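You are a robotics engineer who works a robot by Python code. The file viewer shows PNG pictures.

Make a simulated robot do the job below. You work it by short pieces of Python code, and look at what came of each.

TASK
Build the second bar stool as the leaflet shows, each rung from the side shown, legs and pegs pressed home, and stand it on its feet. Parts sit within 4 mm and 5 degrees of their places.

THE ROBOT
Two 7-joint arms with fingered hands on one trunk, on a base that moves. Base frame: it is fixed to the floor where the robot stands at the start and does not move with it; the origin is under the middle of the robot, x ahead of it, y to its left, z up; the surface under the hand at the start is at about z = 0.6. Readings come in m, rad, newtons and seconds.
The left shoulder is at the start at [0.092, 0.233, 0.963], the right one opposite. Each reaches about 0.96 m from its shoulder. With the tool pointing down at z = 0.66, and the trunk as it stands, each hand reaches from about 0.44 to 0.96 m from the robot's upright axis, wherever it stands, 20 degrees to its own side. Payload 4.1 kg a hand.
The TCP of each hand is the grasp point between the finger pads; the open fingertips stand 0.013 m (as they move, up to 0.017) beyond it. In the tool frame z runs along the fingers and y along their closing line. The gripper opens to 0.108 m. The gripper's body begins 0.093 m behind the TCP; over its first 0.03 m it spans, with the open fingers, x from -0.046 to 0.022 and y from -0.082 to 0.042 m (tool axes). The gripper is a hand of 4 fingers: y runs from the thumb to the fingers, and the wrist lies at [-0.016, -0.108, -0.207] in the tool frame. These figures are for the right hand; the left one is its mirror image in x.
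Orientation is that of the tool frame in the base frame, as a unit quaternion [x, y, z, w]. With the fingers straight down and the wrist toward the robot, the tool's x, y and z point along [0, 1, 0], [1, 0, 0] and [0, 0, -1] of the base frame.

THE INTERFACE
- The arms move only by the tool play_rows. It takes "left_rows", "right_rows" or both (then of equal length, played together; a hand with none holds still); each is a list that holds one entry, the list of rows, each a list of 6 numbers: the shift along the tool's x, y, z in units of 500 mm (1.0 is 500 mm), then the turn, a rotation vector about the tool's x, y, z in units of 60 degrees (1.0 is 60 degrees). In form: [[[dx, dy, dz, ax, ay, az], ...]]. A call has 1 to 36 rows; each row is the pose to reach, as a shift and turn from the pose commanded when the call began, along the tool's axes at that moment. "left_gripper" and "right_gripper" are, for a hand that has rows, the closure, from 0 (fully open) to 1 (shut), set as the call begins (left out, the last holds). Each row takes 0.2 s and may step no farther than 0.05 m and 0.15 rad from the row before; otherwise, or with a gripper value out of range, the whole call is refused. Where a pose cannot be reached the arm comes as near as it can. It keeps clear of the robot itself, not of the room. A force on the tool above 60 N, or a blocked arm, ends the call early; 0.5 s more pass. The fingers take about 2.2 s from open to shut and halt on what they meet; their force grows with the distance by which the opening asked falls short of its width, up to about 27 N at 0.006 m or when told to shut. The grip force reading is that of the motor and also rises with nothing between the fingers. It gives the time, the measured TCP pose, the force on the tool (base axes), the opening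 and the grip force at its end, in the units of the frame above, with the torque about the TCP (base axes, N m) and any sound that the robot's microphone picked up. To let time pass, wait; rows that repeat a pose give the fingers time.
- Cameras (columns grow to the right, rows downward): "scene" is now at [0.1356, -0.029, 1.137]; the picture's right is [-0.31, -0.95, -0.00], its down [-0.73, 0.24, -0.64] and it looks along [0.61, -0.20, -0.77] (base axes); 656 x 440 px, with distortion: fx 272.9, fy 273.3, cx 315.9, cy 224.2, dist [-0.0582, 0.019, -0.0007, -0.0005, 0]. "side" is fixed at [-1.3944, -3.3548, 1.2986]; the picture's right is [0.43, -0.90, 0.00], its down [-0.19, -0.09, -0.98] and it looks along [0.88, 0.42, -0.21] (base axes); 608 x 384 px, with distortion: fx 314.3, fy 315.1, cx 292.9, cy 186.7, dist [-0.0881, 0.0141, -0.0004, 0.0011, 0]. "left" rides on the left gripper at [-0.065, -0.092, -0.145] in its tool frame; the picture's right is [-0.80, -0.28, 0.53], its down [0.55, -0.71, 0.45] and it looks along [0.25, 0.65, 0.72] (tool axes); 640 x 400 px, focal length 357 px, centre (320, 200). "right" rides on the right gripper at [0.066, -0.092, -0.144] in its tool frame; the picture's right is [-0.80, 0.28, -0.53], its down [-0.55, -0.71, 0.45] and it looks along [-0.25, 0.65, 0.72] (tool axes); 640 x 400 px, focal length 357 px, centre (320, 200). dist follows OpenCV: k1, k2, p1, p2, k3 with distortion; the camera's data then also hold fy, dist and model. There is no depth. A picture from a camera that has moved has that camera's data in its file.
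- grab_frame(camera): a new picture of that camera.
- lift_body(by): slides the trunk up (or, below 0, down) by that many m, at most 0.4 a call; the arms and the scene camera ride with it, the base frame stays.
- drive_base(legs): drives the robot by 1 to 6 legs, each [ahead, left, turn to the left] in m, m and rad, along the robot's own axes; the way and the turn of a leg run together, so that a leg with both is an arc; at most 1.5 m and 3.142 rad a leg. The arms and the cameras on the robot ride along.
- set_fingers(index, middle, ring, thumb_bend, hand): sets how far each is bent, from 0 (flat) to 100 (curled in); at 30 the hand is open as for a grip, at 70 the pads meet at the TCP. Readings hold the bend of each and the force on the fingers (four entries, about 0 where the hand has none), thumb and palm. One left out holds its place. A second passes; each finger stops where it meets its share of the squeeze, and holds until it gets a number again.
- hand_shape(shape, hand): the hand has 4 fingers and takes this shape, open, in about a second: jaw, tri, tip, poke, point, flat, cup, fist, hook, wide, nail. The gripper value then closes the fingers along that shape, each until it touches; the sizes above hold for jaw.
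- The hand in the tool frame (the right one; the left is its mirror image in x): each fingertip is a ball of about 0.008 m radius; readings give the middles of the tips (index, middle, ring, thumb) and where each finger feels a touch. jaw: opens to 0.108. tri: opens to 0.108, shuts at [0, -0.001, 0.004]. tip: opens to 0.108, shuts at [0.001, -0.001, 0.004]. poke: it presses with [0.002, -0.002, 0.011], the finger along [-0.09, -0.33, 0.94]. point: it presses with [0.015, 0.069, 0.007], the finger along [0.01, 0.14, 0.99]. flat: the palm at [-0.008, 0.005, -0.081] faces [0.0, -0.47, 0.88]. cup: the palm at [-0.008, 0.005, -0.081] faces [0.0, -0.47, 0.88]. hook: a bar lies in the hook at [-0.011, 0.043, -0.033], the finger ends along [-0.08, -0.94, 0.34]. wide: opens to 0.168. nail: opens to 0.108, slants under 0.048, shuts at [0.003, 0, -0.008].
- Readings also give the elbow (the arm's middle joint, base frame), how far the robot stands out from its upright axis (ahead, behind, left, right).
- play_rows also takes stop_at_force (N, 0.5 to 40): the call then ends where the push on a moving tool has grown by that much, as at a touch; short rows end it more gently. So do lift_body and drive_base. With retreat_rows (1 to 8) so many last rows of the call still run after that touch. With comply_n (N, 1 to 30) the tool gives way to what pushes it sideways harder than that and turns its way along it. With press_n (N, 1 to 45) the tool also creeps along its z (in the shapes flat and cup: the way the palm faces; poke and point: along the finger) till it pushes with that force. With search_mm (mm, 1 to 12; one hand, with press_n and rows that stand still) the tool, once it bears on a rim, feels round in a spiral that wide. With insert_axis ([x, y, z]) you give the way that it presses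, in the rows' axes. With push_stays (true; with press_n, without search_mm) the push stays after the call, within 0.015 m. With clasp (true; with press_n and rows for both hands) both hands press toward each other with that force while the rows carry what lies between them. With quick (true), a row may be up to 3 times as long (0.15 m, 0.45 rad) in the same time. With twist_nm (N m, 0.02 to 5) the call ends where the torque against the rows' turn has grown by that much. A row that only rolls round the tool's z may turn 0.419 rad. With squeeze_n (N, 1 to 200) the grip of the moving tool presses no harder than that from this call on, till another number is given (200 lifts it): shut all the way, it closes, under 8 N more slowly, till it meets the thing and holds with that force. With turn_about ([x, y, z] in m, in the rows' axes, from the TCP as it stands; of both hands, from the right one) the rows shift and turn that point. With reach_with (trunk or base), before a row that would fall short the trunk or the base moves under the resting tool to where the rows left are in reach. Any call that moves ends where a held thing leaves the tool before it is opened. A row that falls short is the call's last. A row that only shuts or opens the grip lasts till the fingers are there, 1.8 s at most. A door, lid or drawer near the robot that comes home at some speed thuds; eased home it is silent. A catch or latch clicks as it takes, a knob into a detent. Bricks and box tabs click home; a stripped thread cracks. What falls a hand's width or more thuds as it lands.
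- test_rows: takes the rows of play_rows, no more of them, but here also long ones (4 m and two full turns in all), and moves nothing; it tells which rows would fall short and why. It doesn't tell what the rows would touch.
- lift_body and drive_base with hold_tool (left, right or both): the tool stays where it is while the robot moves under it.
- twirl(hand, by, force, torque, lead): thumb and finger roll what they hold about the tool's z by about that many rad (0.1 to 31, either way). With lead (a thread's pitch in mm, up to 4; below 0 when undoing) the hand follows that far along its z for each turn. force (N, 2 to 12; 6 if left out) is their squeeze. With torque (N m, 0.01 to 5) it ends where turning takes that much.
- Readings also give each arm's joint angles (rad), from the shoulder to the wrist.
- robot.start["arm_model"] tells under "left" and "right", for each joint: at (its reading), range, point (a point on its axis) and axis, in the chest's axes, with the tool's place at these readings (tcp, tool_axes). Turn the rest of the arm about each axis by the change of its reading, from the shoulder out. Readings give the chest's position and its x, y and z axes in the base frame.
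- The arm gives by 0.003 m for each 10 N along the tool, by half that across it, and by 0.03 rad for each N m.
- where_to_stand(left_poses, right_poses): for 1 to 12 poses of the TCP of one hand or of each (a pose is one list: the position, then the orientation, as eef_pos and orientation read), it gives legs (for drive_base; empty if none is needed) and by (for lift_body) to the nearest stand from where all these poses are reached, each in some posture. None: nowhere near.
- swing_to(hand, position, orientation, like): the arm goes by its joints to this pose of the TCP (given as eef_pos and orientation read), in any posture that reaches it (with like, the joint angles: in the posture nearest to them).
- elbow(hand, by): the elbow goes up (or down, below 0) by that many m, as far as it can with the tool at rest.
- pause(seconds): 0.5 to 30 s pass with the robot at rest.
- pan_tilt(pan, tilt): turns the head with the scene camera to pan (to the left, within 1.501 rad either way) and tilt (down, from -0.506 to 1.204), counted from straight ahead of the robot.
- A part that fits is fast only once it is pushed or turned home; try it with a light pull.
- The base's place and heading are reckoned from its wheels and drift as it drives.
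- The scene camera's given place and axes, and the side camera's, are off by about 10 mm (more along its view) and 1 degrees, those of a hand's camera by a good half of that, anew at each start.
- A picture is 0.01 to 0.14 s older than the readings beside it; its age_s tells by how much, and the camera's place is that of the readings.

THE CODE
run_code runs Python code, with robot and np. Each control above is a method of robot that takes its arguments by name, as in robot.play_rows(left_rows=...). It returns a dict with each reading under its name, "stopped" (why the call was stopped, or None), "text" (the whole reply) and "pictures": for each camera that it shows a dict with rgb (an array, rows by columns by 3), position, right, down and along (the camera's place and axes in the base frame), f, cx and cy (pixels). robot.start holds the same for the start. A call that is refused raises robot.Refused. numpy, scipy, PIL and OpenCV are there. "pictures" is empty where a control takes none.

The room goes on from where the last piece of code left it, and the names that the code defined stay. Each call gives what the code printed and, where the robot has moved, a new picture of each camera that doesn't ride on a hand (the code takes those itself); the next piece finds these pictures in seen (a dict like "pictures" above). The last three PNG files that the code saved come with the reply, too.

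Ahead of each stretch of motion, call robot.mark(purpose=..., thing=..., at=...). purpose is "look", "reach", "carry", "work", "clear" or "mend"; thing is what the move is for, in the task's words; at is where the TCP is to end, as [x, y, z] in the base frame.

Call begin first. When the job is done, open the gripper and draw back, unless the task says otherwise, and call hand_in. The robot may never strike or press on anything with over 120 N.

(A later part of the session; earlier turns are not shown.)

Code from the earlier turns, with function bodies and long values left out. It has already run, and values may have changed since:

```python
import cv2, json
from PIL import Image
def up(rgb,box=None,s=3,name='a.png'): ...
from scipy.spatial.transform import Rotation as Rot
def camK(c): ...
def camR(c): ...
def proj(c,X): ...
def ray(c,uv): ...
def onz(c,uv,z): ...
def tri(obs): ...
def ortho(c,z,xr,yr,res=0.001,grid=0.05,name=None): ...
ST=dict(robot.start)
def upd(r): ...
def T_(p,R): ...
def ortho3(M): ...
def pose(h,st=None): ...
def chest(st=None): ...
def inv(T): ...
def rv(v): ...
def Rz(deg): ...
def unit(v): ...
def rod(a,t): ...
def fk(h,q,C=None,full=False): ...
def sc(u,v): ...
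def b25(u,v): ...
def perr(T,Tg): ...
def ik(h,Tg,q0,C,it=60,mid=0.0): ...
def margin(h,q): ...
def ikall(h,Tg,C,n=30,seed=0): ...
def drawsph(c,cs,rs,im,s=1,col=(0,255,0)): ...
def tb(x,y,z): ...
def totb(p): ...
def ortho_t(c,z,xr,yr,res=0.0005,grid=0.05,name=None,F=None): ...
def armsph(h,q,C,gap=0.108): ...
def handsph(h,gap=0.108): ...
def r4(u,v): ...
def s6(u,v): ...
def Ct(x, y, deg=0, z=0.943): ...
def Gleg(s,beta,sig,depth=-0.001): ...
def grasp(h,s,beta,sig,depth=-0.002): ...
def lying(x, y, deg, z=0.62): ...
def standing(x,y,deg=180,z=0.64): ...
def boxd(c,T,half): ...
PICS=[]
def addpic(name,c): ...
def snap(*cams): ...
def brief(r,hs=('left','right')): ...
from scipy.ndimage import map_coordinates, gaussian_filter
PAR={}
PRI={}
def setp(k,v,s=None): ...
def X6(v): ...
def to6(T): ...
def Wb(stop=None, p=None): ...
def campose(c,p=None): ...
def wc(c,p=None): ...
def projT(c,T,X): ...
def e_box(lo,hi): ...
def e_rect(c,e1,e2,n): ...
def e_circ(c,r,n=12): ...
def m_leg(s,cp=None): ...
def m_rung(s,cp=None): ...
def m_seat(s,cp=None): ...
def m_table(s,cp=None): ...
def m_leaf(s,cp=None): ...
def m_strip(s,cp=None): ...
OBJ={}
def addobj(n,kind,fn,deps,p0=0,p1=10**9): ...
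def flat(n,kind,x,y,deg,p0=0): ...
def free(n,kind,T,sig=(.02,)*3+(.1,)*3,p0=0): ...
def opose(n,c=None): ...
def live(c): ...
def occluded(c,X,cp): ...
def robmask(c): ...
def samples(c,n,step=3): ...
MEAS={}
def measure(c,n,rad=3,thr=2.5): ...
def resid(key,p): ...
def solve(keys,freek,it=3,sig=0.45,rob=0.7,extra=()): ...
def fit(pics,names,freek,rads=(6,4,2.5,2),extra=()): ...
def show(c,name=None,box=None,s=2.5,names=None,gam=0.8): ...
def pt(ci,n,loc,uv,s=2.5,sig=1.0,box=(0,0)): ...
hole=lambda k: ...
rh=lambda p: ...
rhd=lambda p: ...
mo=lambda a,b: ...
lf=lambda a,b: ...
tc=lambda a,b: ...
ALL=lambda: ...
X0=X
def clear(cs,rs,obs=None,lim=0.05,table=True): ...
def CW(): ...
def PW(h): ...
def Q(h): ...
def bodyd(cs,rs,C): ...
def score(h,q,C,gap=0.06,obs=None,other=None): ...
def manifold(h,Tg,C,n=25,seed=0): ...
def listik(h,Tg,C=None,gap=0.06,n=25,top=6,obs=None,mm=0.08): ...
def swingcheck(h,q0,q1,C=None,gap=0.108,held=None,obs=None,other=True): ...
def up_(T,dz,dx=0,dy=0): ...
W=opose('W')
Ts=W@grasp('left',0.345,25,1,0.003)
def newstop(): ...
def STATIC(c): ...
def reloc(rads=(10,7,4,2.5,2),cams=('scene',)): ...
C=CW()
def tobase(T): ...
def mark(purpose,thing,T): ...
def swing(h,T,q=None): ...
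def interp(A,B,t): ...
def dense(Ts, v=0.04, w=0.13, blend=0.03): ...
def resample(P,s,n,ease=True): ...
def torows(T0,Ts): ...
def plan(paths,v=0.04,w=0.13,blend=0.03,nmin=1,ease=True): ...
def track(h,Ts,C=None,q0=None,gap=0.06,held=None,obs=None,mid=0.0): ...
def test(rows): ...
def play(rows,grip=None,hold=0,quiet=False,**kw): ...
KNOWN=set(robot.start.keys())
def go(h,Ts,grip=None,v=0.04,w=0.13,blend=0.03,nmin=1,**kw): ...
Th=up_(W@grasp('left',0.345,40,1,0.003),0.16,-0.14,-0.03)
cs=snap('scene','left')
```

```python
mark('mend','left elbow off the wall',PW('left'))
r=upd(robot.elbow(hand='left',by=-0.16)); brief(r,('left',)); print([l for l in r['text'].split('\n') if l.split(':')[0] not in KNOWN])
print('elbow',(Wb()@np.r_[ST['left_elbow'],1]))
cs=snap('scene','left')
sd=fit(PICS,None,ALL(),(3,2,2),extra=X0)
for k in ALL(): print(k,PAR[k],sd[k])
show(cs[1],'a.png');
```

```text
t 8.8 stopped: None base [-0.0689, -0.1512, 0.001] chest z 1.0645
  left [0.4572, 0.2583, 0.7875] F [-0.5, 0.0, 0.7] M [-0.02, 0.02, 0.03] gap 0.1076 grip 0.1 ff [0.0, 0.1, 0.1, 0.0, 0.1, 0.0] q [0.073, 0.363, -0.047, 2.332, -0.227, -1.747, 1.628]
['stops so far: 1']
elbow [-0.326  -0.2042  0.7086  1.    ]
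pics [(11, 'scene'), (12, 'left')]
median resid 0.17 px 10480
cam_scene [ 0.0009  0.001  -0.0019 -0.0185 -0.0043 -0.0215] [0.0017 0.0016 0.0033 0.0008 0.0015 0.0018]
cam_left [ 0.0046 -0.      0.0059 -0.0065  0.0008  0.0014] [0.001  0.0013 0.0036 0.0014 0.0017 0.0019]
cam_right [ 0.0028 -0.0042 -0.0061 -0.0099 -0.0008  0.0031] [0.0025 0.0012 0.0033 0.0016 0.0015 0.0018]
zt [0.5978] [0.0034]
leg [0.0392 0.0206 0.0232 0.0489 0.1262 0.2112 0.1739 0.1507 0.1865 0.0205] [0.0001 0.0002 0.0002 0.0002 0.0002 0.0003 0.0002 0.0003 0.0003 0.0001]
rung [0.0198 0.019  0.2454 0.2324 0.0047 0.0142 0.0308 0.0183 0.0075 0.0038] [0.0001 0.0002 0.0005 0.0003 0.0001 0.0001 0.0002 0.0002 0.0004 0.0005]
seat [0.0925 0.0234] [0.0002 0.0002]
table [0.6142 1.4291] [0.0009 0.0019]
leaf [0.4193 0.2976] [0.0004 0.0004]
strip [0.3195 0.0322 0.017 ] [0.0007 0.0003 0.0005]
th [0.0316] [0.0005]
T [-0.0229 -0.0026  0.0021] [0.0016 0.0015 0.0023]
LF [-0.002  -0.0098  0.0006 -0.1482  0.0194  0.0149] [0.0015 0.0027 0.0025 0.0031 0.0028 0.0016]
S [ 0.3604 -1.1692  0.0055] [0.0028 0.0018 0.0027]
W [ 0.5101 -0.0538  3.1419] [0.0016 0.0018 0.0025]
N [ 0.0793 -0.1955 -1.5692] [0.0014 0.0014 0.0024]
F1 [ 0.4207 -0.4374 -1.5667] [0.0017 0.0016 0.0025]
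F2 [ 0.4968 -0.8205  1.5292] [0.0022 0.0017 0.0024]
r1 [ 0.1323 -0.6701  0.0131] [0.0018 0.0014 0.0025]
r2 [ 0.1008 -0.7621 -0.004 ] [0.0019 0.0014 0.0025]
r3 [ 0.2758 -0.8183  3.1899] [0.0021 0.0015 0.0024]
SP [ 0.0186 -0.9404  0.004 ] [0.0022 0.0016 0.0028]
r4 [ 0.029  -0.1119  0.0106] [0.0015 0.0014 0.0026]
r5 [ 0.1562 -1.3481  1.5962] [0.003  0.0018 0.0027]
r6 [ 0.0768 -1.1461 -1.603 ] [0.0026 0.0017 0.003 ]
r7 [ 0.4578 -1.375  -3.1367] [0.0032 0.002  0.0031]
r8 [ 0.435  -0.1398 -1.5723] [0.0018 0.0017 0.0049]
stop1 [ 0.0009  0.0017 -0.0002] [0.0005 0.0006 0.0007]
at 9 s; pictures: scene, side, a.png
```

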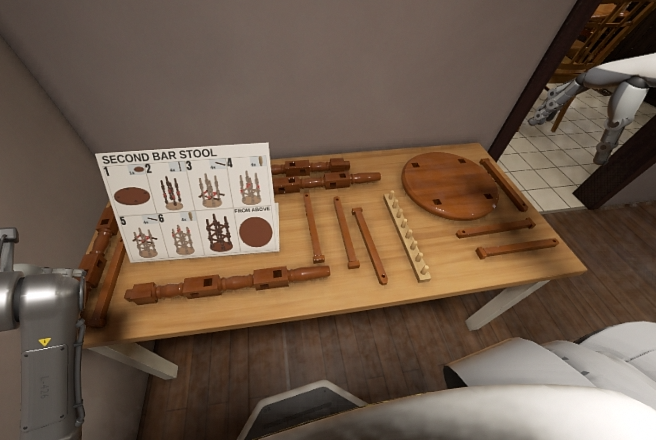

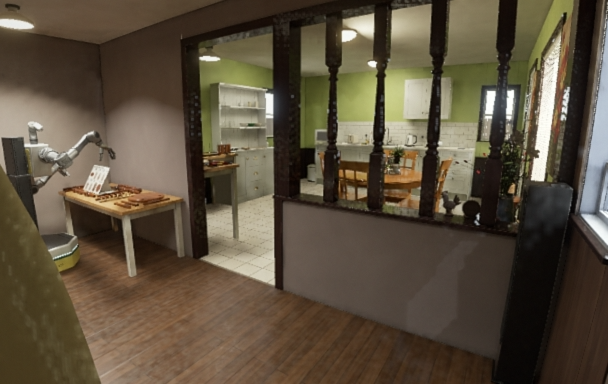

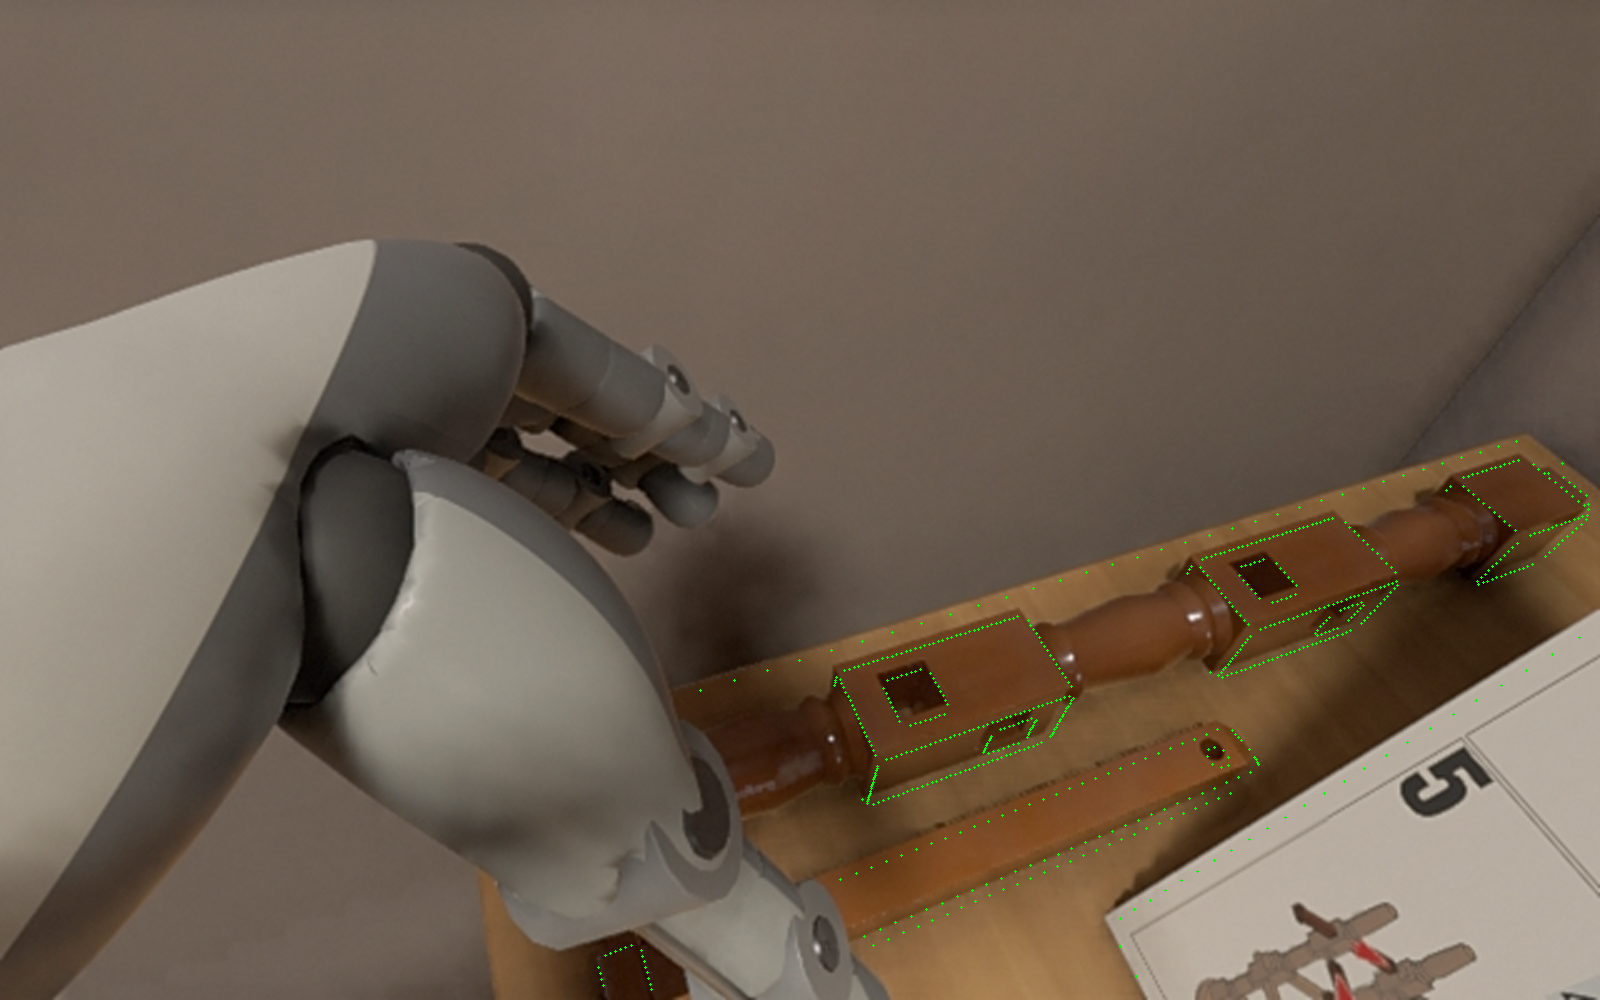

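```python
def gradscore(c,U,Nn,rng=14):
    robmask(c); f=c['f32']
    if 'gx' not in c:
        g=gaussian_filter(f,(0.8,0.8,0)); c['gy'],c['gx']=np.gradient(g,axis=(0,1))
    H,Wd=f.shape[:2]; best=np.zeros((2*rng+1,2*rng+1))
    for i,dy in enumerate(range(-rng,rng+1)):
        for j,dx in enumerate(range(-rng,rng+1)):
            x=np.clip((U[:,0]+dx).round().astype(int),0,Wd-1); y=np.clip((U[:,1]+dy).round().astype(int),0,H-1)
            g=np.linalg.norm(c['gx'][y,x]*Nn[:,:1]+c['gy'][y,x]*Nn[:,1:],axis=1); best[i,j]=np.minimum(g,10).mean()
    i,j=np.unravel_index(best.argmax(),best.shape); return np.array([j-rng,i-rng]),best.max(),best[rng,rng]
def lock(c,names=None,rng=12,rads=(5,3.5,2.5,2)):
    names=names or STATIC(c); k='pic%d'%c['id']; campose(c); pr=PRI[k]; PRI[k]=(pr[0],np.array([.01]*3+[.03]*3))
    S=[samples(c,n) for n in names]; U=np.vstack([s[2] for s in S]); Nn=np.vstack([s[3] for s in S])
    d,b,b0=gradscore(c,U,Nn,rng); PAR[k][3]+=d[1]/c['f']; PAR[k][4]-=d[0]/c['f']
    fit([c],names,[],rads); print('  lock',c['id'],d,round(b,1),round(b0,1),PAR[k]); PRI[k]=pr
def joint(pics,freek,names=None,extra=(),re=True):
    keys=[k for k in MEAS if k[0] in [c['id'] for c in pics] and k[1] in live(PICS[k[0]]) and (names is None or k[1] in names)]; fk_=list(freek)+['pic%d'%c['id'] for c in pics]
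    for rob in(5,1.5,0.6): sd,md=solve(keys,fk_,1,rob=rob,extra=extra)
    if re: sd=fit(pics,names,freek,(2,),extra)
    return sd
for i in(10,12): lock(PICS[i])
sd=joint(PICS,ALL(),extra=X0)
for k in ALL(): print(k,PAR[k],sd[k])
for c in PICS: print(c['id'],c['cam'],PAR['pic%d'%c['id']]*1000)
show(PICS[12],'a.png');
```

```text
median resid 0.17 px 513
  lock 10 [0 0] 7.8 7.8 [-0.0006  0.0003 -0.0007 -0.0011  0.0004 -0.0002]
median resid 0.17 px 507
  lock 12 [-2 -3] 7.6 3.6 [ 0.0016  0.0011 -0.0016 -0.0022  0.0008 -0.0005]
median resid 0.16 px 10693
cam_scene [ 0.0003  0.0019 -0.0027 -0.0185 -0.0041 -0.0209] [0.0017 0.0016 0.0033 0.0008 0.0015 0.0018]
cam_left [ 0.0047  0.0008  0.005  -0.0062 -0.0003  0.0021] [0.0009 0.0012 0.0036 0.0014 0.0016 0.0019]
cam_right [ 0.002  -0.0036 -0.0069 -0.0101 -0.0006  0.0037] [0.0024 0.0012 0.0033 0.0016 0.0014 0.0018]
zt [0.5974] [0.0034]
leg [0.0393 0.0206 0.0233 0.049  0.1263 0.2114 0.1741 0.1509 0.1867 0.0205] [0.0001 0.0002 0.0002 0.0002 0.0002 0.0003 0.0002 0.0003 0.0003 0.0001]
rung [0.0198 0.0191 0.2458 0.2325 0.0047 0.0142 0.0309 0.0183 0.0076 0.003 ] [0.0001 0.0002 0.0005 0.0003 0.0001 0.0001 0.0002 0.0002 0.0004 0.0005]
seat [0.0925 0.0235] [0.0002 0.0002]
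table [0.6146 1.4298] [0.0009 0.0019]
leaf [0.4193 0.2977] [0.0004 0.0004]
strip [0.3197 0.0322 0.017 ] [0.0007 0.0003 0.0005]
th [0.0315] [0.0005]
T [-0.0233 -0.0015  0.0012] [0.0016 0.0015 0.0023]
LF [-0.0024 -0.0102  0.0014 -0.147   0.0195  0.0139] [0.0015 0.0027 0.0025 0.003  0.0026 0.0016]
S [ 0.3592 -1.1691  0.0047] [0.0027 0.0017 0.0026]
W [ 0.5099 -0.053   3.1415] [0.0016 0.0018 0.0024]
N [ 0.0787 -0.1946 -1.57  ] [0.0014 0.0014 0.0023]
F1 [ 0.4201 -0.4369 -1.5677] [0.0016 0.0016 0.0024]
F2 [ 0.4959 -0.8203  1.5283] [0.0021 0.0017 0.0023]
r1 [ 0.1313 -0.6695  0.0124] [0.0018 0.0014 0.0024]
r2 [ 0.0997 -0.7616 -0.0047] [0.0019 0.0014 0.0024]
r3 [ 0.2748 -0.8179  3.1892] [0.002  0.0015 0.0024]
SP [ 0.0173 -0.9399  0.0034] [0.0021 0.0015 0.0027]
r4 [ 0.0283 -0.1108  0.0095] [0.0015 0.0014 0.0025]
r5 [ 0.1546 -1.3478  1.595 ] [0.0029 0.0018 0.0027]
r6 [ 0.0754 -1.1458 -1.6011] [0.0025 0.0016 0.003 ]
r7 [ 0.4565 -1.375  -3.1375] [0.0031 0.002  0.003 ]
r8 [ 0.4345 -0.1389 -1.5727] [0.0019 0.0017 0.0054]
stop1 [ 0.0008  0.0016 -0.0002] [0.0005 0.0006 0.0007]
0 scene [ 0.1716 -0.12   -0.1376  0.071   0.29    0.444 ]
1 left [ 0.0138 -0.3964  0.6598  0.5945 -0.4015  0.3981]
2 right [-0.3051  0.2041  0.5095 -1.6448  0.1565 -0.0312]
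3 scene [ 0.0387  0.1347 -0.4612  0.2817  0.4512  0.0867]
4 left [ 0.1798  0.5138 -0.3805 -0.5216  0.0054 -0.9525]
5 right [ 0.1819 -0.4074 -0.0717  0.5002  0.6129 -0.1451]
6 scene [ 0.1081  0.0311  0.0007 -0.2267 -0.1813  0.0812]
7 left [-0.1168 -0.0244  0.0297 -0.0928 -0.9696  0.2547]
8 right [ 0.1425  0.1679 -0.4736  0.9654 -0.78    0.2427]
9 scene [-0.2965 -0.0217  0.318  -0.1209 -0.197  -0.5007]
10 left [-0.8047 -0.4212  0.0696  0.6953 -0.3071  0.5742]
11 scene [-0.0206 -0.0164  0.2756 -0.1237 -0.3889 -0.2449]
12 left [ 0.7752  0.3362 -0.3533 -0.785   1.6679 -0.2376]
at 9 s; pictures: a.png
```

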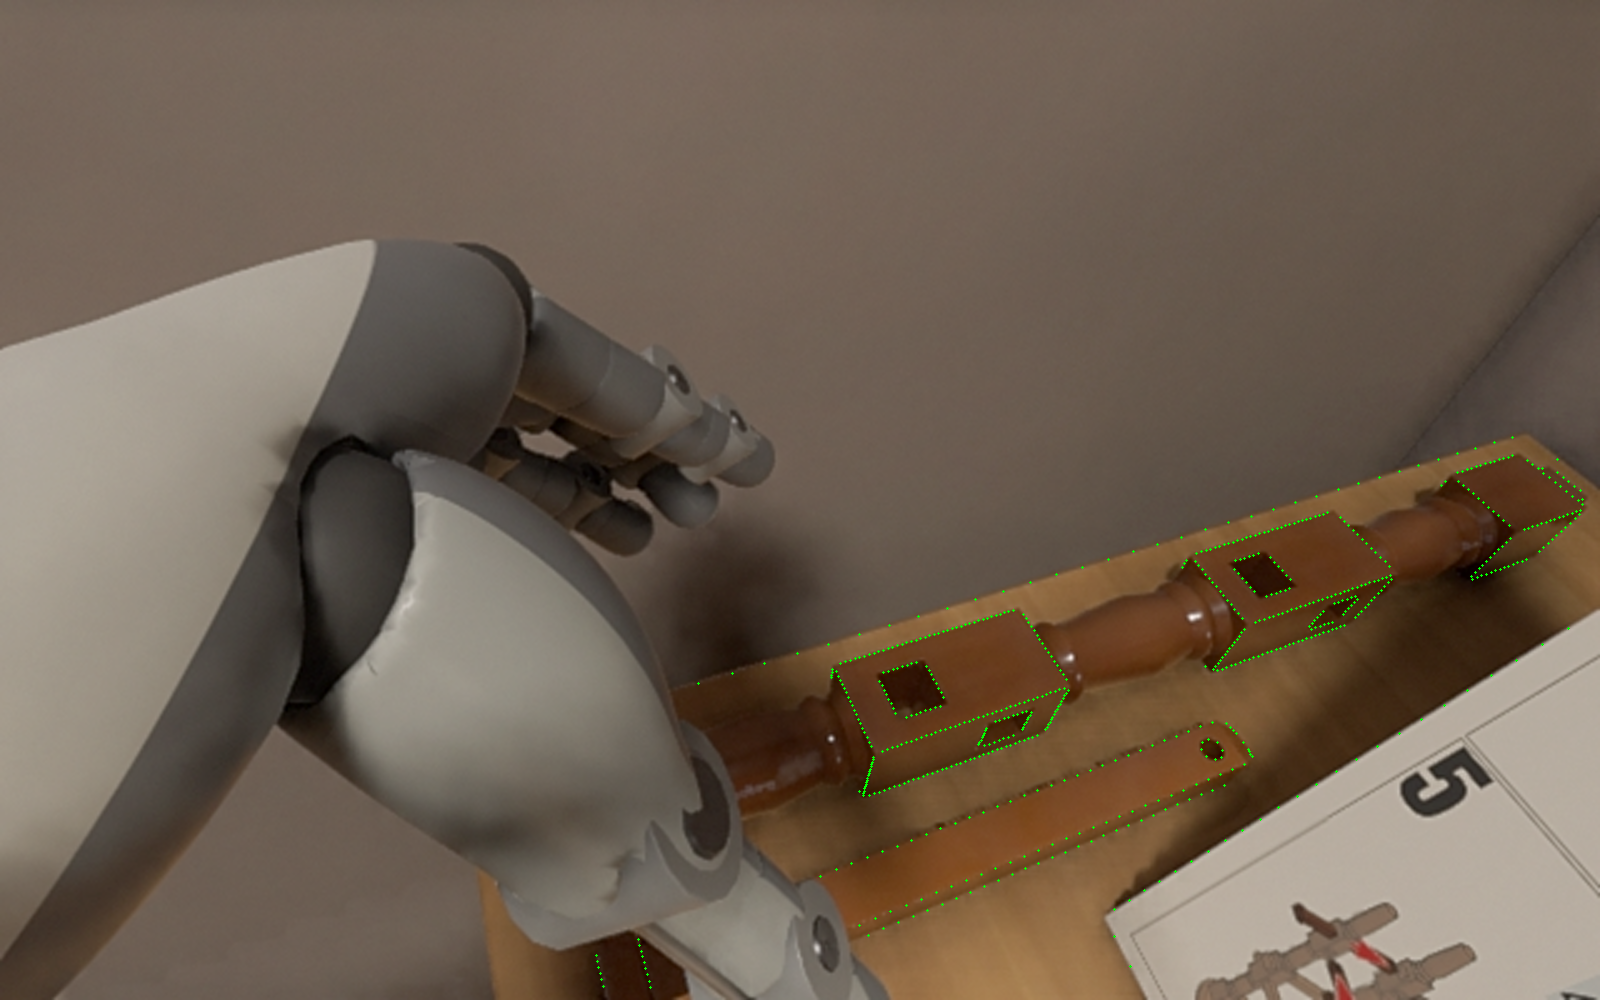

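```python
for k in list(PRI):
    if k.startswith('pic'): PRI[k]=(PRI[k][0],np.array([.0007]*3+[.0018]*3))
def campose(c,p=None):
    p=p or PAR
    if 'T0' not in c: c['T0']=T_(c['position'],camR(c).T)
    k='pic%d'%c['id']
    if k not in PAR: setp(k,np.zeros(6),[.0007]*3+[.0018]*3)
    return Wb(c['stop'],p)@c['T0']@X6(p['cam_'+c['cam']])@X6(p.get(k,PAR[k]))
KNOWN|={'stops so far'}
def elb(h): e=(Wb()@np.r_[ST[h+'_elbow'],1])[:3]; print('  elbow',h,e.round(3),clear(*armsph(h,Q(h),CW(),ST[h+'_finger_gap']))); return e
def tipsdraw(c,im,s=2.5,box=(0,0)):
    h=c['cam']; Tc=inv(pose(h,c['st']))@c['T0']@X6(PAR['cam_'+h])
    for t in np.array(c['st'][h+'_fingertips']):
        u=projT(c,Tc,t[None])[0]; d=np.linalg.norm(t-Tc[:3,3]); cv2.circle(im,(int((u[0]-box[0]+.5)*s),int((u[1]-box[1]+.5)*s)),int(.008/d*c['f']*s),(255,255,0),1)
    return im
W=opose('W'); Ts=W@grasp('left',0.36,25,1,0.006)
mark('reach','leg by the left wall',Ts)
rows=plan({'left':[up_(Ts,0.045,-0.015)]}); track('left',rows['left']); test(rows)
play(rows,{'left':0.45}); elb('left')
cs=snap('scene','left'); lock(cs[1]); lock(cs[0])
Image.fromarray(tipsdraw(cs[1],show(cs[1]))).save('a.png'); print(ST['left_fingertips'])
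```

```text
track left 6 rows err 0.0000 margin 0.24 [ 0.22  0.38 -0.1   1.79 -0.26 -1.58  1.69] {'lwall': (0.034, 5, 5)}
  test: every row is in reach
left fingertips at the last pose, as now bent (base frame): [[0.561, 0.363, 0.675], [0.544, 0.367, 0.667], [0.526, 0.369, 0.663], [0.528, 0.245, 0.67]]
t 10.5 stopped: None base [-0.0689, -0.1512, 0.001] chest z 1.063
  left [0.5424, 0.3036, 0.6745] F [-0.1, 0.0, 0.2] M [-0.01, -0.02, 0.01] gap 0.0577 grip 0.1 ff [0.0, 0.1, 0.1, 0.1, 0.1, 0.0] q [0.209, 0.379, -0.087, 1.805, -0.258, -1.578, 1.681]
  err left [ 0.0004  0.0001  0.0003  0.0006  0.0045 -0.001 ]
  TEXT ["left joints allow a turn about the tool's z of: [6.283, -2.793]"]
  elbow left [-0.268 -0.193  0.722] {'lwall': (0.033, 4)}
pics [(13, 'scene'), (14, 'left')]
median resid 0.29 px 400
  lock 14 [-2  2] 7.1 5.5 [ 0.001  -0.0014 -0.0013 -0.0008 -0.0013 -0.0015]
median resid 0.15 px 1089
  lock 13 [0 0] 9.1 9.1 [-0.0008 -0.0001  0.     -0.0003  0.0001 -0.0005]
[[-0.0081, 0.0372, 0.0047], [0.0098, 0.0373, 0.0037], [0.0276, 0.0375, -0.0001], [0.0027, -0.0362, 0.0031]]
at 10 s; pictures: scene, side, a.png
```

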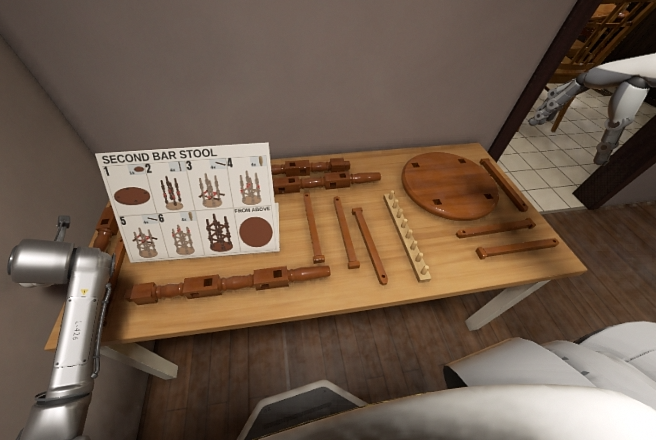

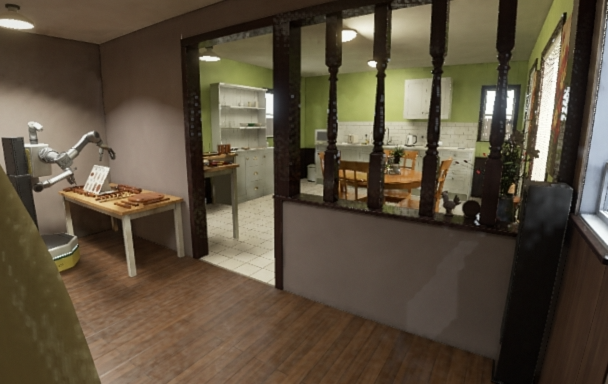

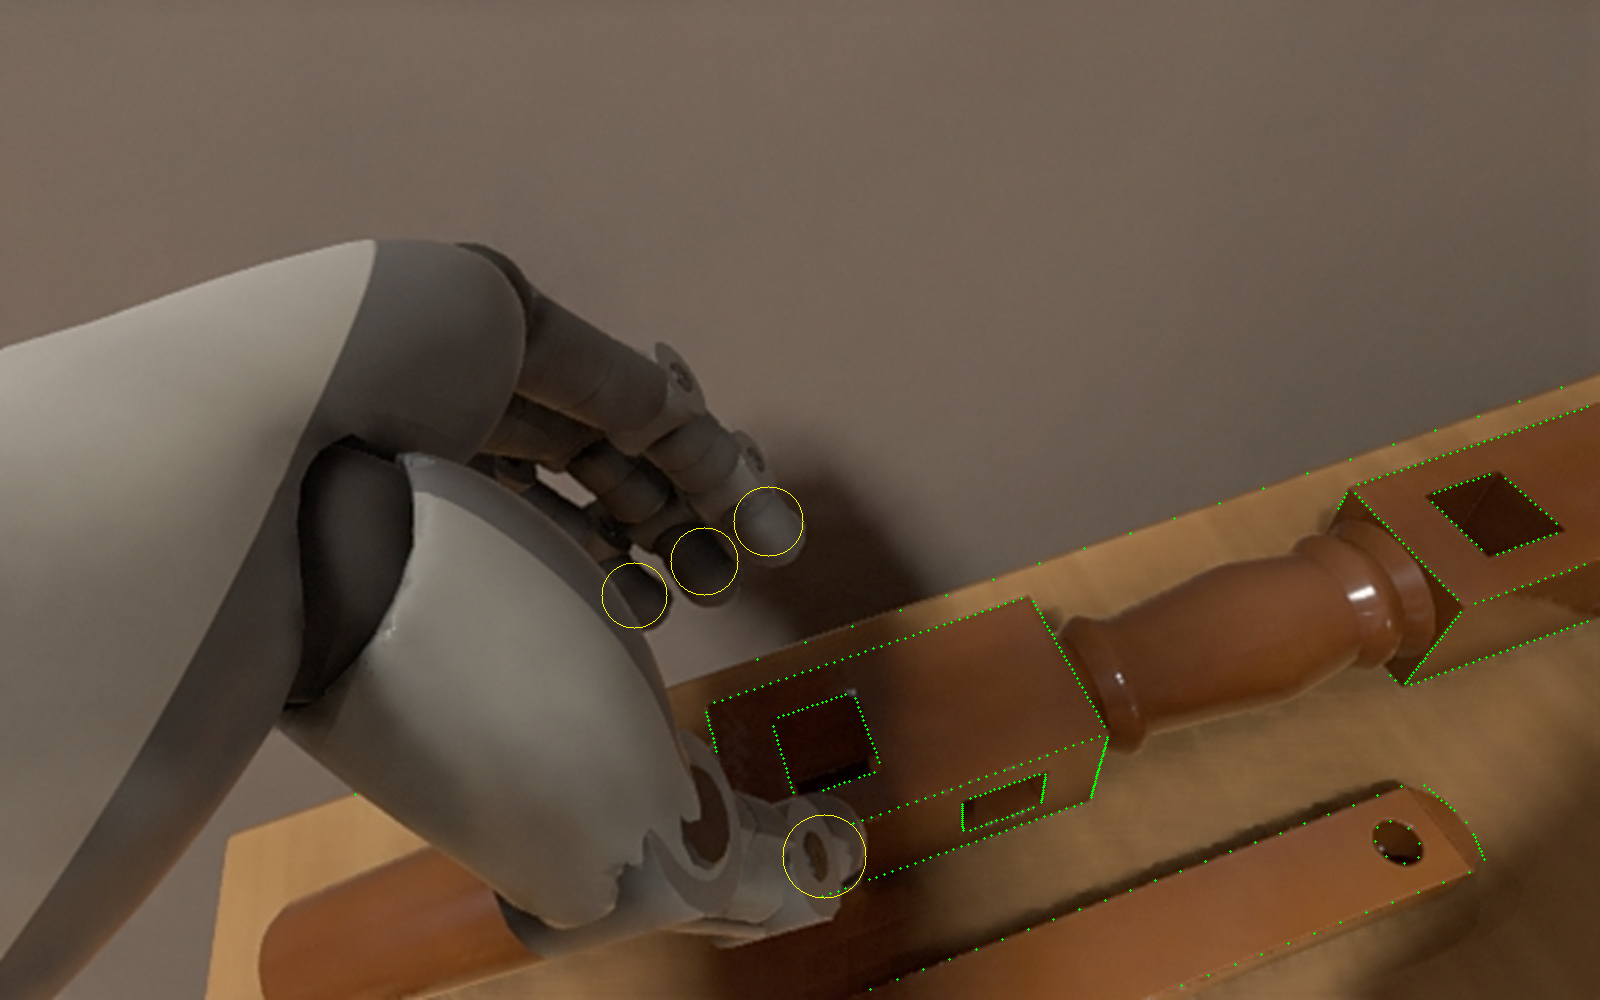

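```python
def grip(h,g,n=3,**kw):
    r=upd(robot.play_rows(**{h+'_rows':[[[0.]*6]*n],h+'_gripper':float(g)},**kw)); r.pop('pictures',None); brief(r,(h,))
    ex=[l for l in r['text'].split('\n') if l.split(':')[0] not in KNOWN and 'joints allow' not in l]
    print('  tips',r[h+'_fingertips'],ex); return r
r=go('left',[up_(Ts,0.02),Ts],v=0.025)
r=grip('left',1.0,1,squeeze_n=12)
```

```text
t 11.9 stopped: None base [-0.0689, -0.1512, 0.001] chest z 1.0628
  left [0.5599, 0.3023, 0.6302] F [0.5, 0.1, -0.4] M [-0.01, 0.01, 0.0] gap 0.0584 grip 0.1 ff [0.1, 0.1, 0.1, 0.0, 0.1, 0.1] q [0.218, 0.365, -0.122, 1.658, -0.281, -1.459, 1.742]
  err left [-0.0021 -0.0012 -0.0004 -0.0012 -0.0039  0.0005]
  TEXT ["left joints allow a turn about the tool's z of: [6.283, -2.443]"]
t 13.6 stopped: None base [-0.0689, -0.1512, 0.001] chest z 1.0628
  left [0.5597, 0.3024, 0.6304] F [-0.5, -0.4, 0.1] M [0.05, 0.03, -0.01] gap 0.0344 grip 12.2 ff [6.0, 3.4, 1.9, 0.0, 11.3, 0.1] q [0.216, 0.365, -0.122, 1.66, -0.281, -1.459, 1.74]
  tips [[-0.008, 0.0229, 0.0043], [0.0103, 0.0238, 0.0041], [0.027, 0.0242, 0.0002], [0.0021, -0.0279, 0.0033]] ['left_mean force: [-0.11, 0.0, -0.04]', 'left_touch: [[-0.0082, 0.0181, 0.0034], [0.0098, 0.0174, 0.004], [0.0269, 0.0179, 0.0005], [0.0016, -0.0221, 0.0032]]', 'right_mean force: [0.08, 0.11, -0.13]']
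at 14 s; pictures: scene, side
```

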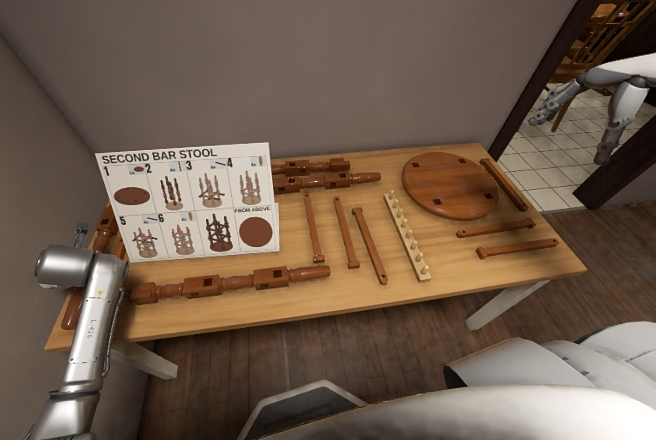

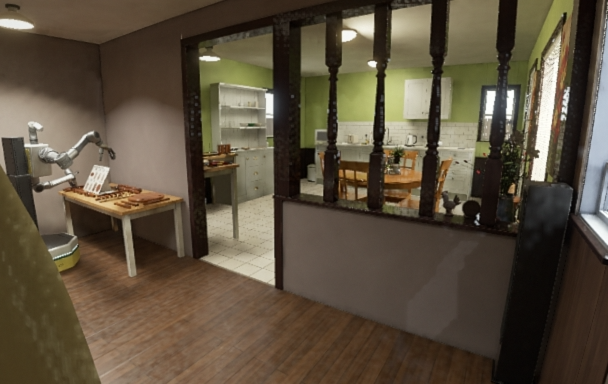

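```python
def retire(n): OBJ[n]['p1']=len(PICS)
T1=up_(PW('left'),0,-0.11,0.005); mark('work','draw the leg out from beside the leaflet',T1)
retire('W')
r=go('left',T1,v=0.03); elb('left')
r=grip('left',0.45,1)
flat('W2','leg',PAR['W'][0]-0.11,PAR['W'][1]+0.005,180,p0=len(PICS))
cs=snap('scene','left')
sd=fit(cs,None,['W2'],(6,4,2.5,2)); print(PAR['W2'],sd['W2'])
Image.fromarray(tipsdraw(cs[1],show(cs[1]))).save('a.png')
```

```text
t 15.3 stopped: None base [-0.0689, -0.1512, 0.001] chest z 1.0645
  left [0.4493, 0.3234, 0.63] F [1.1, -0.3, 1.1] M [0.0, -0.03, -0.03] gap 0.0337 grip 12.3 ff [5.9, 3.4, 2.0, 0.0, 11.9, 0.1] q [-0.047, 0.384, -0.07, 1.955, -0.276, -1.48, 1.7]
  err left [ 0.0023  0.0001  0.0004 -0.0018  0.0038 -0.0024]
  TEXT ['left_touch: [[-0.0081, 0.0179, 0.0041], [0.01, 0.0173, 0.0042], [0.0262, 0.0187, 0.0006], [0.0024, -0.0211, 0.0029]]', "left joints allow a turn about the tool's z of: [6.283, -3.316]"]
  elbow left [-0.373 -0.199  0.705] {'lwall': (0.03, 7), 'table': (0.033, 5)}
t 16.7 stopped: None base [-0.0689, -0.1512, 0.001] chest z 1.0645
  left [0.4495, 0.3233, 0.6297] F [-1.5, 0.8, 1.0] M [0.03, -0.01, -0.03] gap 0.0582 grip 0.2 ff [0.0, 0.0, 0.1, 0.0, 0.1, 0.1] q [-0.047, 0.384, -0.07, 1.953, -0.276, -1.482, 1.702]
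  tips [[-0.0094, 0.0383, 0.0047], [0.01, 0.0368, 0.0053], [0.027, 0.0383, 0.0003], [0.0047, -0.0382, 0.003]] ['left_mean force: [0.37, 0.04, 0.41]', 'right_mean force: [0.05, 0.02, 0.01]']
pics [(15, 'scene'), (16, 'left')]
median resid 0.18 px 1523
[ 0.3993 -0.0505  3.1372] [0.0004 0.0004 0.0013]
at 17 s; pictures: scene, side, a.png
```

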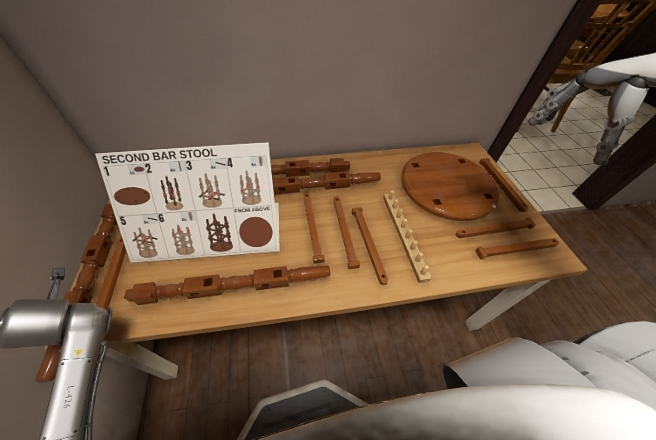

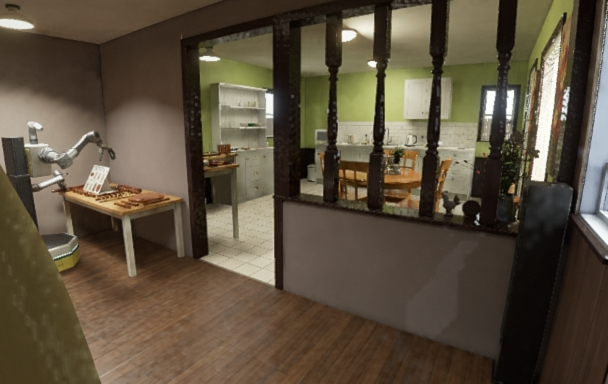

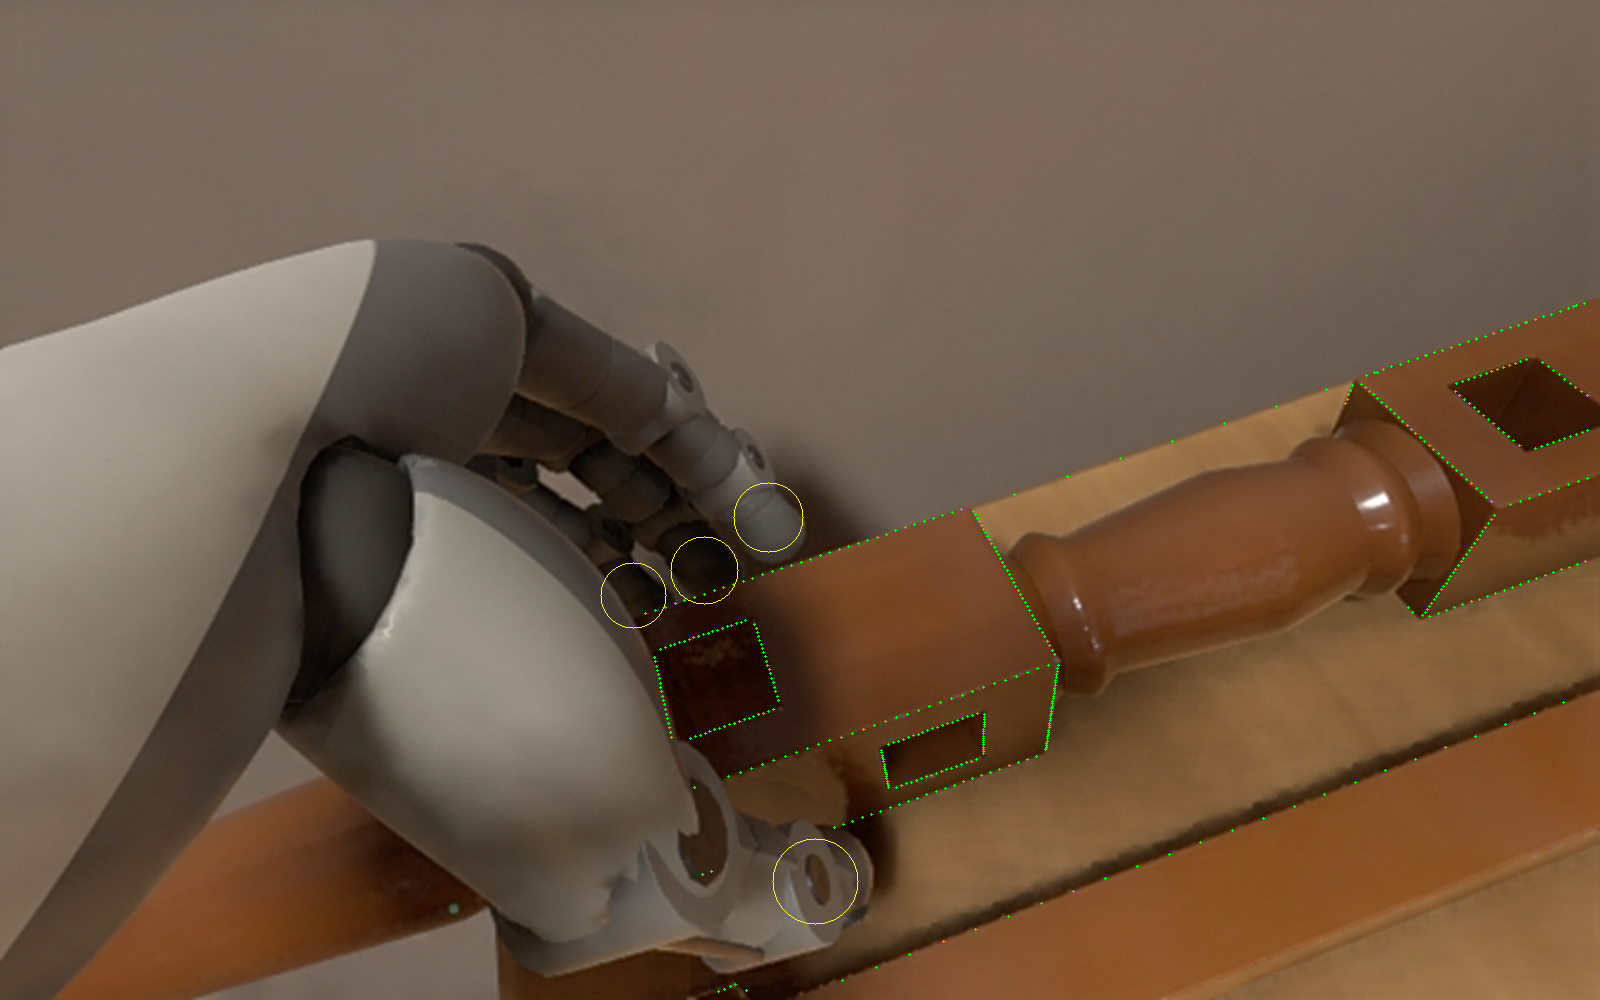

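```python
GL=grasp('left',0.188,25,1,-0.002); GR=grasp('right',0.188,25,-1,-0.002)
Tg=opose('W2')@GL; mark('reach','leg by the left wall',Tg)
rows=plan({'left':[up_(Tg,0.010,-0.03),Tg]},v=0.035); track('left',rows['left'])
r=play(rows); elb('left')
r=grip('left',1.0,1,squeeze_n=200)
c=snap('left'); fit([c],None,['W2'],(4,2.5,2)); print(PAR['W2']); Image.fromarray(tipsdraw(c,show(c))).save('a.png')
print(inv(PW('left'))@opose('W2'))
```

```text
track left 7 rows err 0.0000 margin 0.52 [ 0.37  0.35 -0.15  1.42 -0.28 -1.38  1.78] {'lwall': (0.028, 4, 0), 'table': (0.024, 5, 6), 'leaf': (0.042, 14, 6)}
t 18.5 stopped: None base [-0.0689, -0.1512, 0.001] chest z 1.0644
  left [0.6192, 0.2943, 0.6217] F [-0.1, 0.4, 0.8] M [0.04, 0.0, 0.01] gap 0.0582 grip 0.1 ff [0.0, 0.0, 0.3, 0.0, 0.1, 0.0] q [0.36, 0.346, -0.14, 1.435, -0.284, -1.382, 1.775]
  err left [-0.0007  0.0014  0.0001  0.0009  0.0002 -0.0054]
  TEXT ['left_touch: [-, -, [0.0305, 0.0397, 0.0085], -]', "left joints allow a turn about the tool's z of: [6.283, -2.094]"]
  elbow left [-0.21  -0.205  0.737] {'lwall': (0.031, 5), 'table': (0.025, 5), 'leaf': (0.043, 14)}
t 20.2 stopped: None base [-0.0689, -0.1512, 0.001] chest z 1.0644
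  left [0.6188, 0.2943, 0.6216] F [0.3, 0.0, 0.7] M [0.1, -0.01, -0.1] gap 0.0319 grip 27.4 ff [13.7, 8.5, 4.6, 0.1, 25.6, 0.0] q [0.356, 0.346, -0.14, 1.436, -0.286, -1.379, 1.775]
  tips [[-0.0077, 0.0242, 0.0035], [0.0099, 0.024, 0.0041], [0.0269, 0.025, -0.0003], [0.0023, -0.0258, 0.0031]] ['left_mean force: [0.12, 0.69, 0.85]', 'left_touch: [[-0.0086, 0.0189, 0.0039], [0.0098, 0.0192, 0.0039], [0.0276, 0.0204, 0.0026], [0.0021, -0.0208, 0.0024]]', 'right_mean force: [-0.02, 0.01, 0.01]']
pics [(17, 'left')]
median resid 0.27 px 379
[ 0.3996 -0.0538  3.1274]
[[-0.4246 -0.0072  0.9054 -0.1617]
 [ 0.0044  0.9999  0.01   -0.0019]
 [-0.9054  0.0083 -0.4245  0.0808]
 [ 0.      0.      0.      1.    ]]
at 20 s; pictures: scene, side, a.png
```

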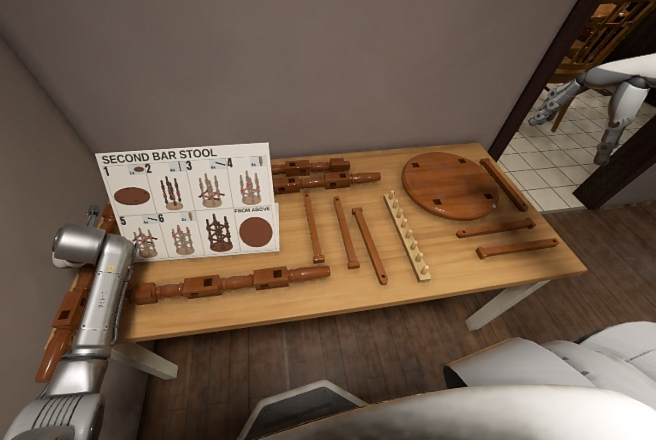

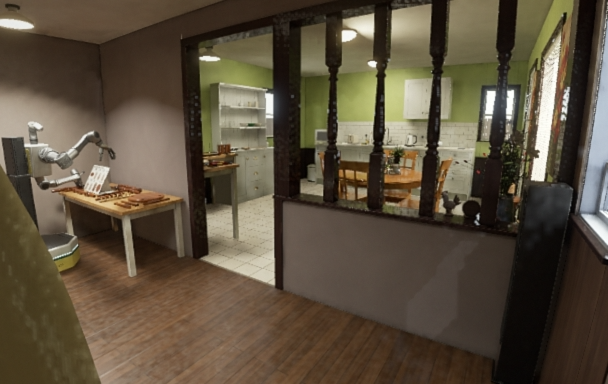

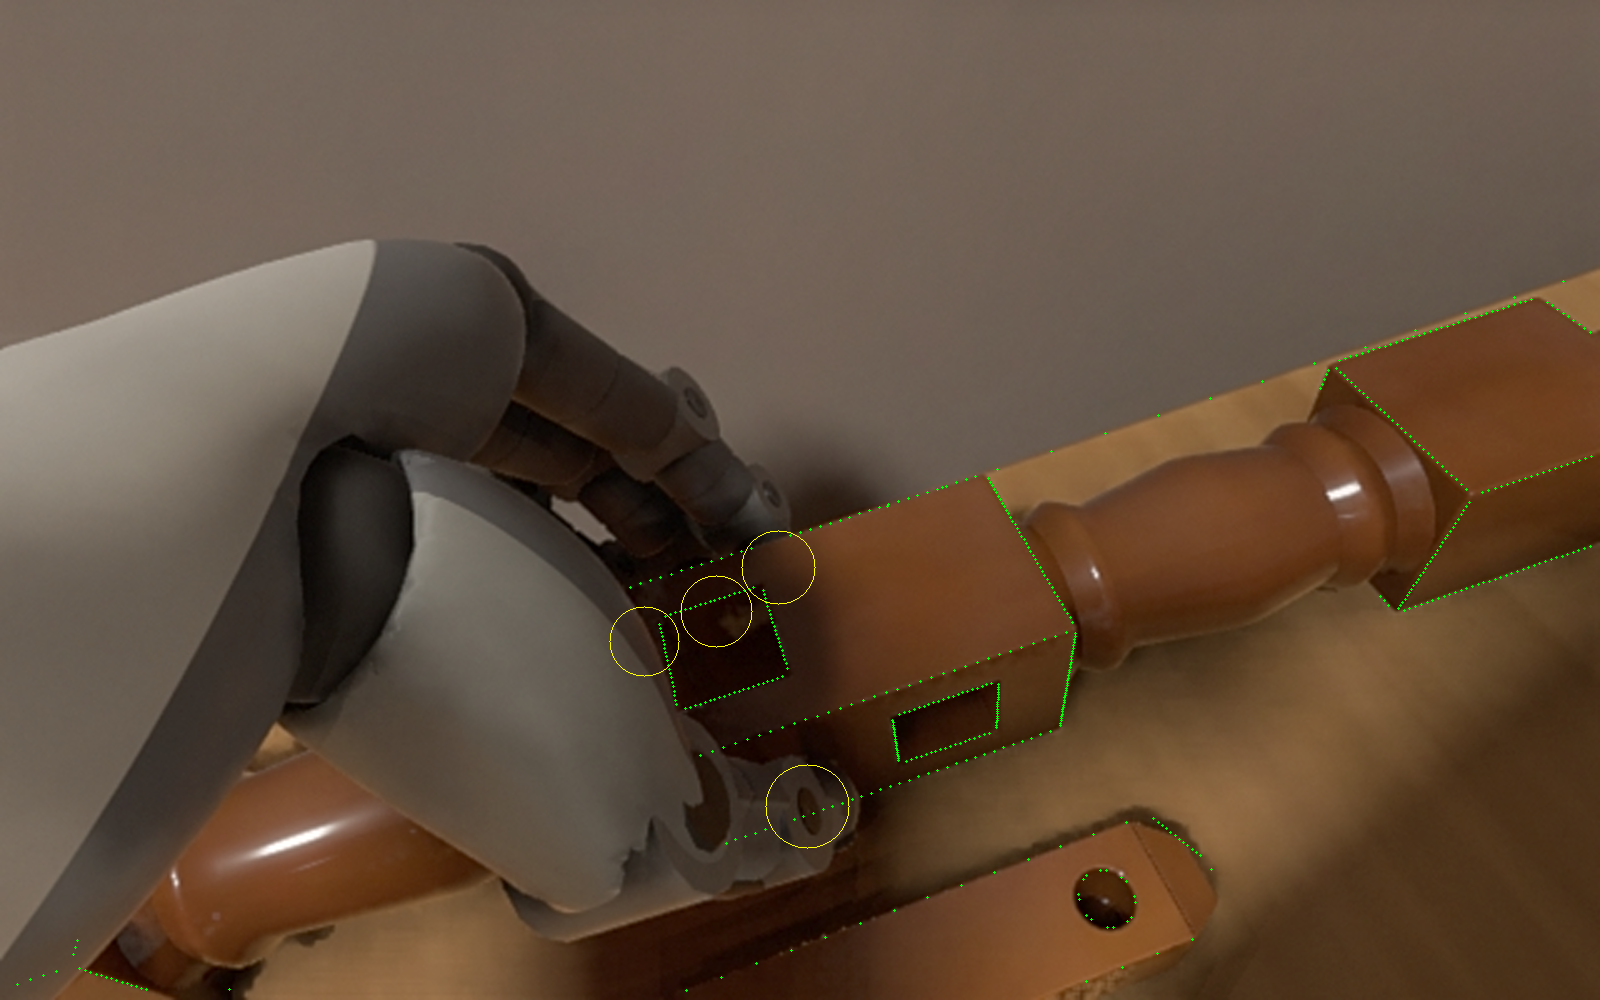

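```python
PRI['zt']=(np.array([0.6005]),np.array([0.0005]))
retire('W2'); OBJ['W2']['p1']=17
HELD={}
def hold(h,name,kind,Tin,p0=None,sig=(.004,)*3+(.04,)*3):
    k='h_'+name; setp(k,np.zeros(6),sig); Tin=Tin.copy()
    def fn(p,c=None):
        if c is None: return PW(h)@Tin@X6(p[k])
        if c['cam']==h: return campose(c,p)@inv(X6(p['cam_'+h]))@inv(c['T0'])@pose(h,c['st'])@Tin@X6(p[k])
        return Wb(c['stop'],p)@pose(h,c['st'])@Tin@X6(p[k])
    addobj(k,kind,fn,[k],len(PICS) if p0 is None else p0); HELD[h]=k; return k
def inhand(h): return inv(PW(h))@opose(HELD[h])
def heldsph(h,Tin=None,kind=None):
    Tin=inhand(h) if Tin is None else Tin; kind=kind or OBJ[HELD[h]]['kind']
    if kind=='leg': s=np.linspace(-0.005,0.47,20); c=np.c_[0*s,0*s,s]; r=np.full(20,0.025); r[0]=.016; r[-4:]=.018
    elif kind=='rung': s=np.linspace(-0.005,0.24,18); c=np.c_[s,0*s,0*s]; r=np.full(18,0.013); r[0]=.018
    else: c=np.zeros((1,3)); r=np.array([.007])
    return c@Tin[:3,:3].T+Tin[:3,3],r
hold('left','W','leg',inv(PW('left'))@opose('W2'),p0=17)
sd=joint(PICS,ALL(),extra=X0)
for k in ('cam_scene','cam_left','cam_right','zt','leg','rung','seat','th','N','S','h_W'): print(k,PAR[k],sd[k])
N=opose('N'); Tg=N@GR; Th=up_(Tg,0.13,-0.02,-0.02)
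rows=plan({'right':[up_(Th,0.08,-0.03,-0.2),Th]},blend=0.1); q=track('right',rows['right'],gap=.1)
print(fk('right',q,CW(),True)[1][3]); q=track('right',[interp(Th,Tg,t) for t in np.linspace(0,1,6)],q0=q); print(fk('right',q,CW(),True)[1][3])
test(rows)
```

```text
median resid 0.17 px 14077
cam_scene [ 0.0023  0.0008 -0.0067 -0.0182 -0.0041 -0.0205] [0.0009 0.0009 0.001  0.0009 0.0015 0.0018]
cam_left [ 0.0051 -0.0005 -0.0002 -0.005  -0.0022  0.002 ] [0.0008 0.0007 0.0008 0.0013 0.0016 0.0018]
cam_right [ 0.005  -0.0026 -0.0105 -0.01   -0.0004  0.0043] [0.0013 0.0012 0.0013 0.0017 0.0016 0.0019]
zt [0.6005] [0.0005]
leg [0.0394 0.0207 0.0234 0.0491 0.1264 0.2118 0.1744 0.1511 0.187  0.0208] [0.0001 0.0002 0.0002 0.0002 0.0002 0.0003 0.0002 0.0002 0.0002 0.0001]
rung [0.0198 0.0193 0.2462 0.2329 0.0049 0.0142 0.0311 0.0183 0.0079 0.0022] [0.0001 0.0002 0.0004 0.0003 0.     0.0001 0.0002 0.0002 0.0003 0.0004]
seat [0.0927 0.0236] [0.0002 0.0002]
th [0.0314] [0.0005]
N [ 0.0775 -0.196  -1.5704] [0.0008 0.0007 0.0023]
S [ 0.358  -1.1721  0.0037] [0.0023 0.0014 0.0026]
h_W [ 0.0016 -0.0002 -0.0001 -0.0021 -0.0066 -0.    ] [0.0007 0.001  0.0008 0.0025 0.0023 0.0039]
  track right 20 rows err 0.2763 margin 0.03 [-1.12  2.4   0.72  2.48  0.02 -0.43  2.77] {}
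[-0.0757 -1.0674  1.2397]
  track right 6 rows err 0.3725 margin 0.03 [-1.12  2.4   0.6   2.48 -0.05 -0.43  2.77] {}
[-0.0766 -1.0699  1.2371]
  test: right hand would fall short: row 4, 5, 6, 7, 8, 9, 10, 11, 12, 13, 14, 15, 16, 17, 18, 19, 20, 21 (row 4: joint 4 at its end (1 is at the shoulder); short by 0.028 m and 0.017 rad; another posture of the arm reaches the last pose; with reach_with the robot looks for a place from which the rows are in reach)
right fingertips at the last pose, as now bent (base frame): [[0.471, -0.022, 0.757], [0.469, -0.039, 0.749], [0.467, -0.057, 0.745], [0.348, -0.019, 0.752]]
at 20 s; pictures: scene, side
```

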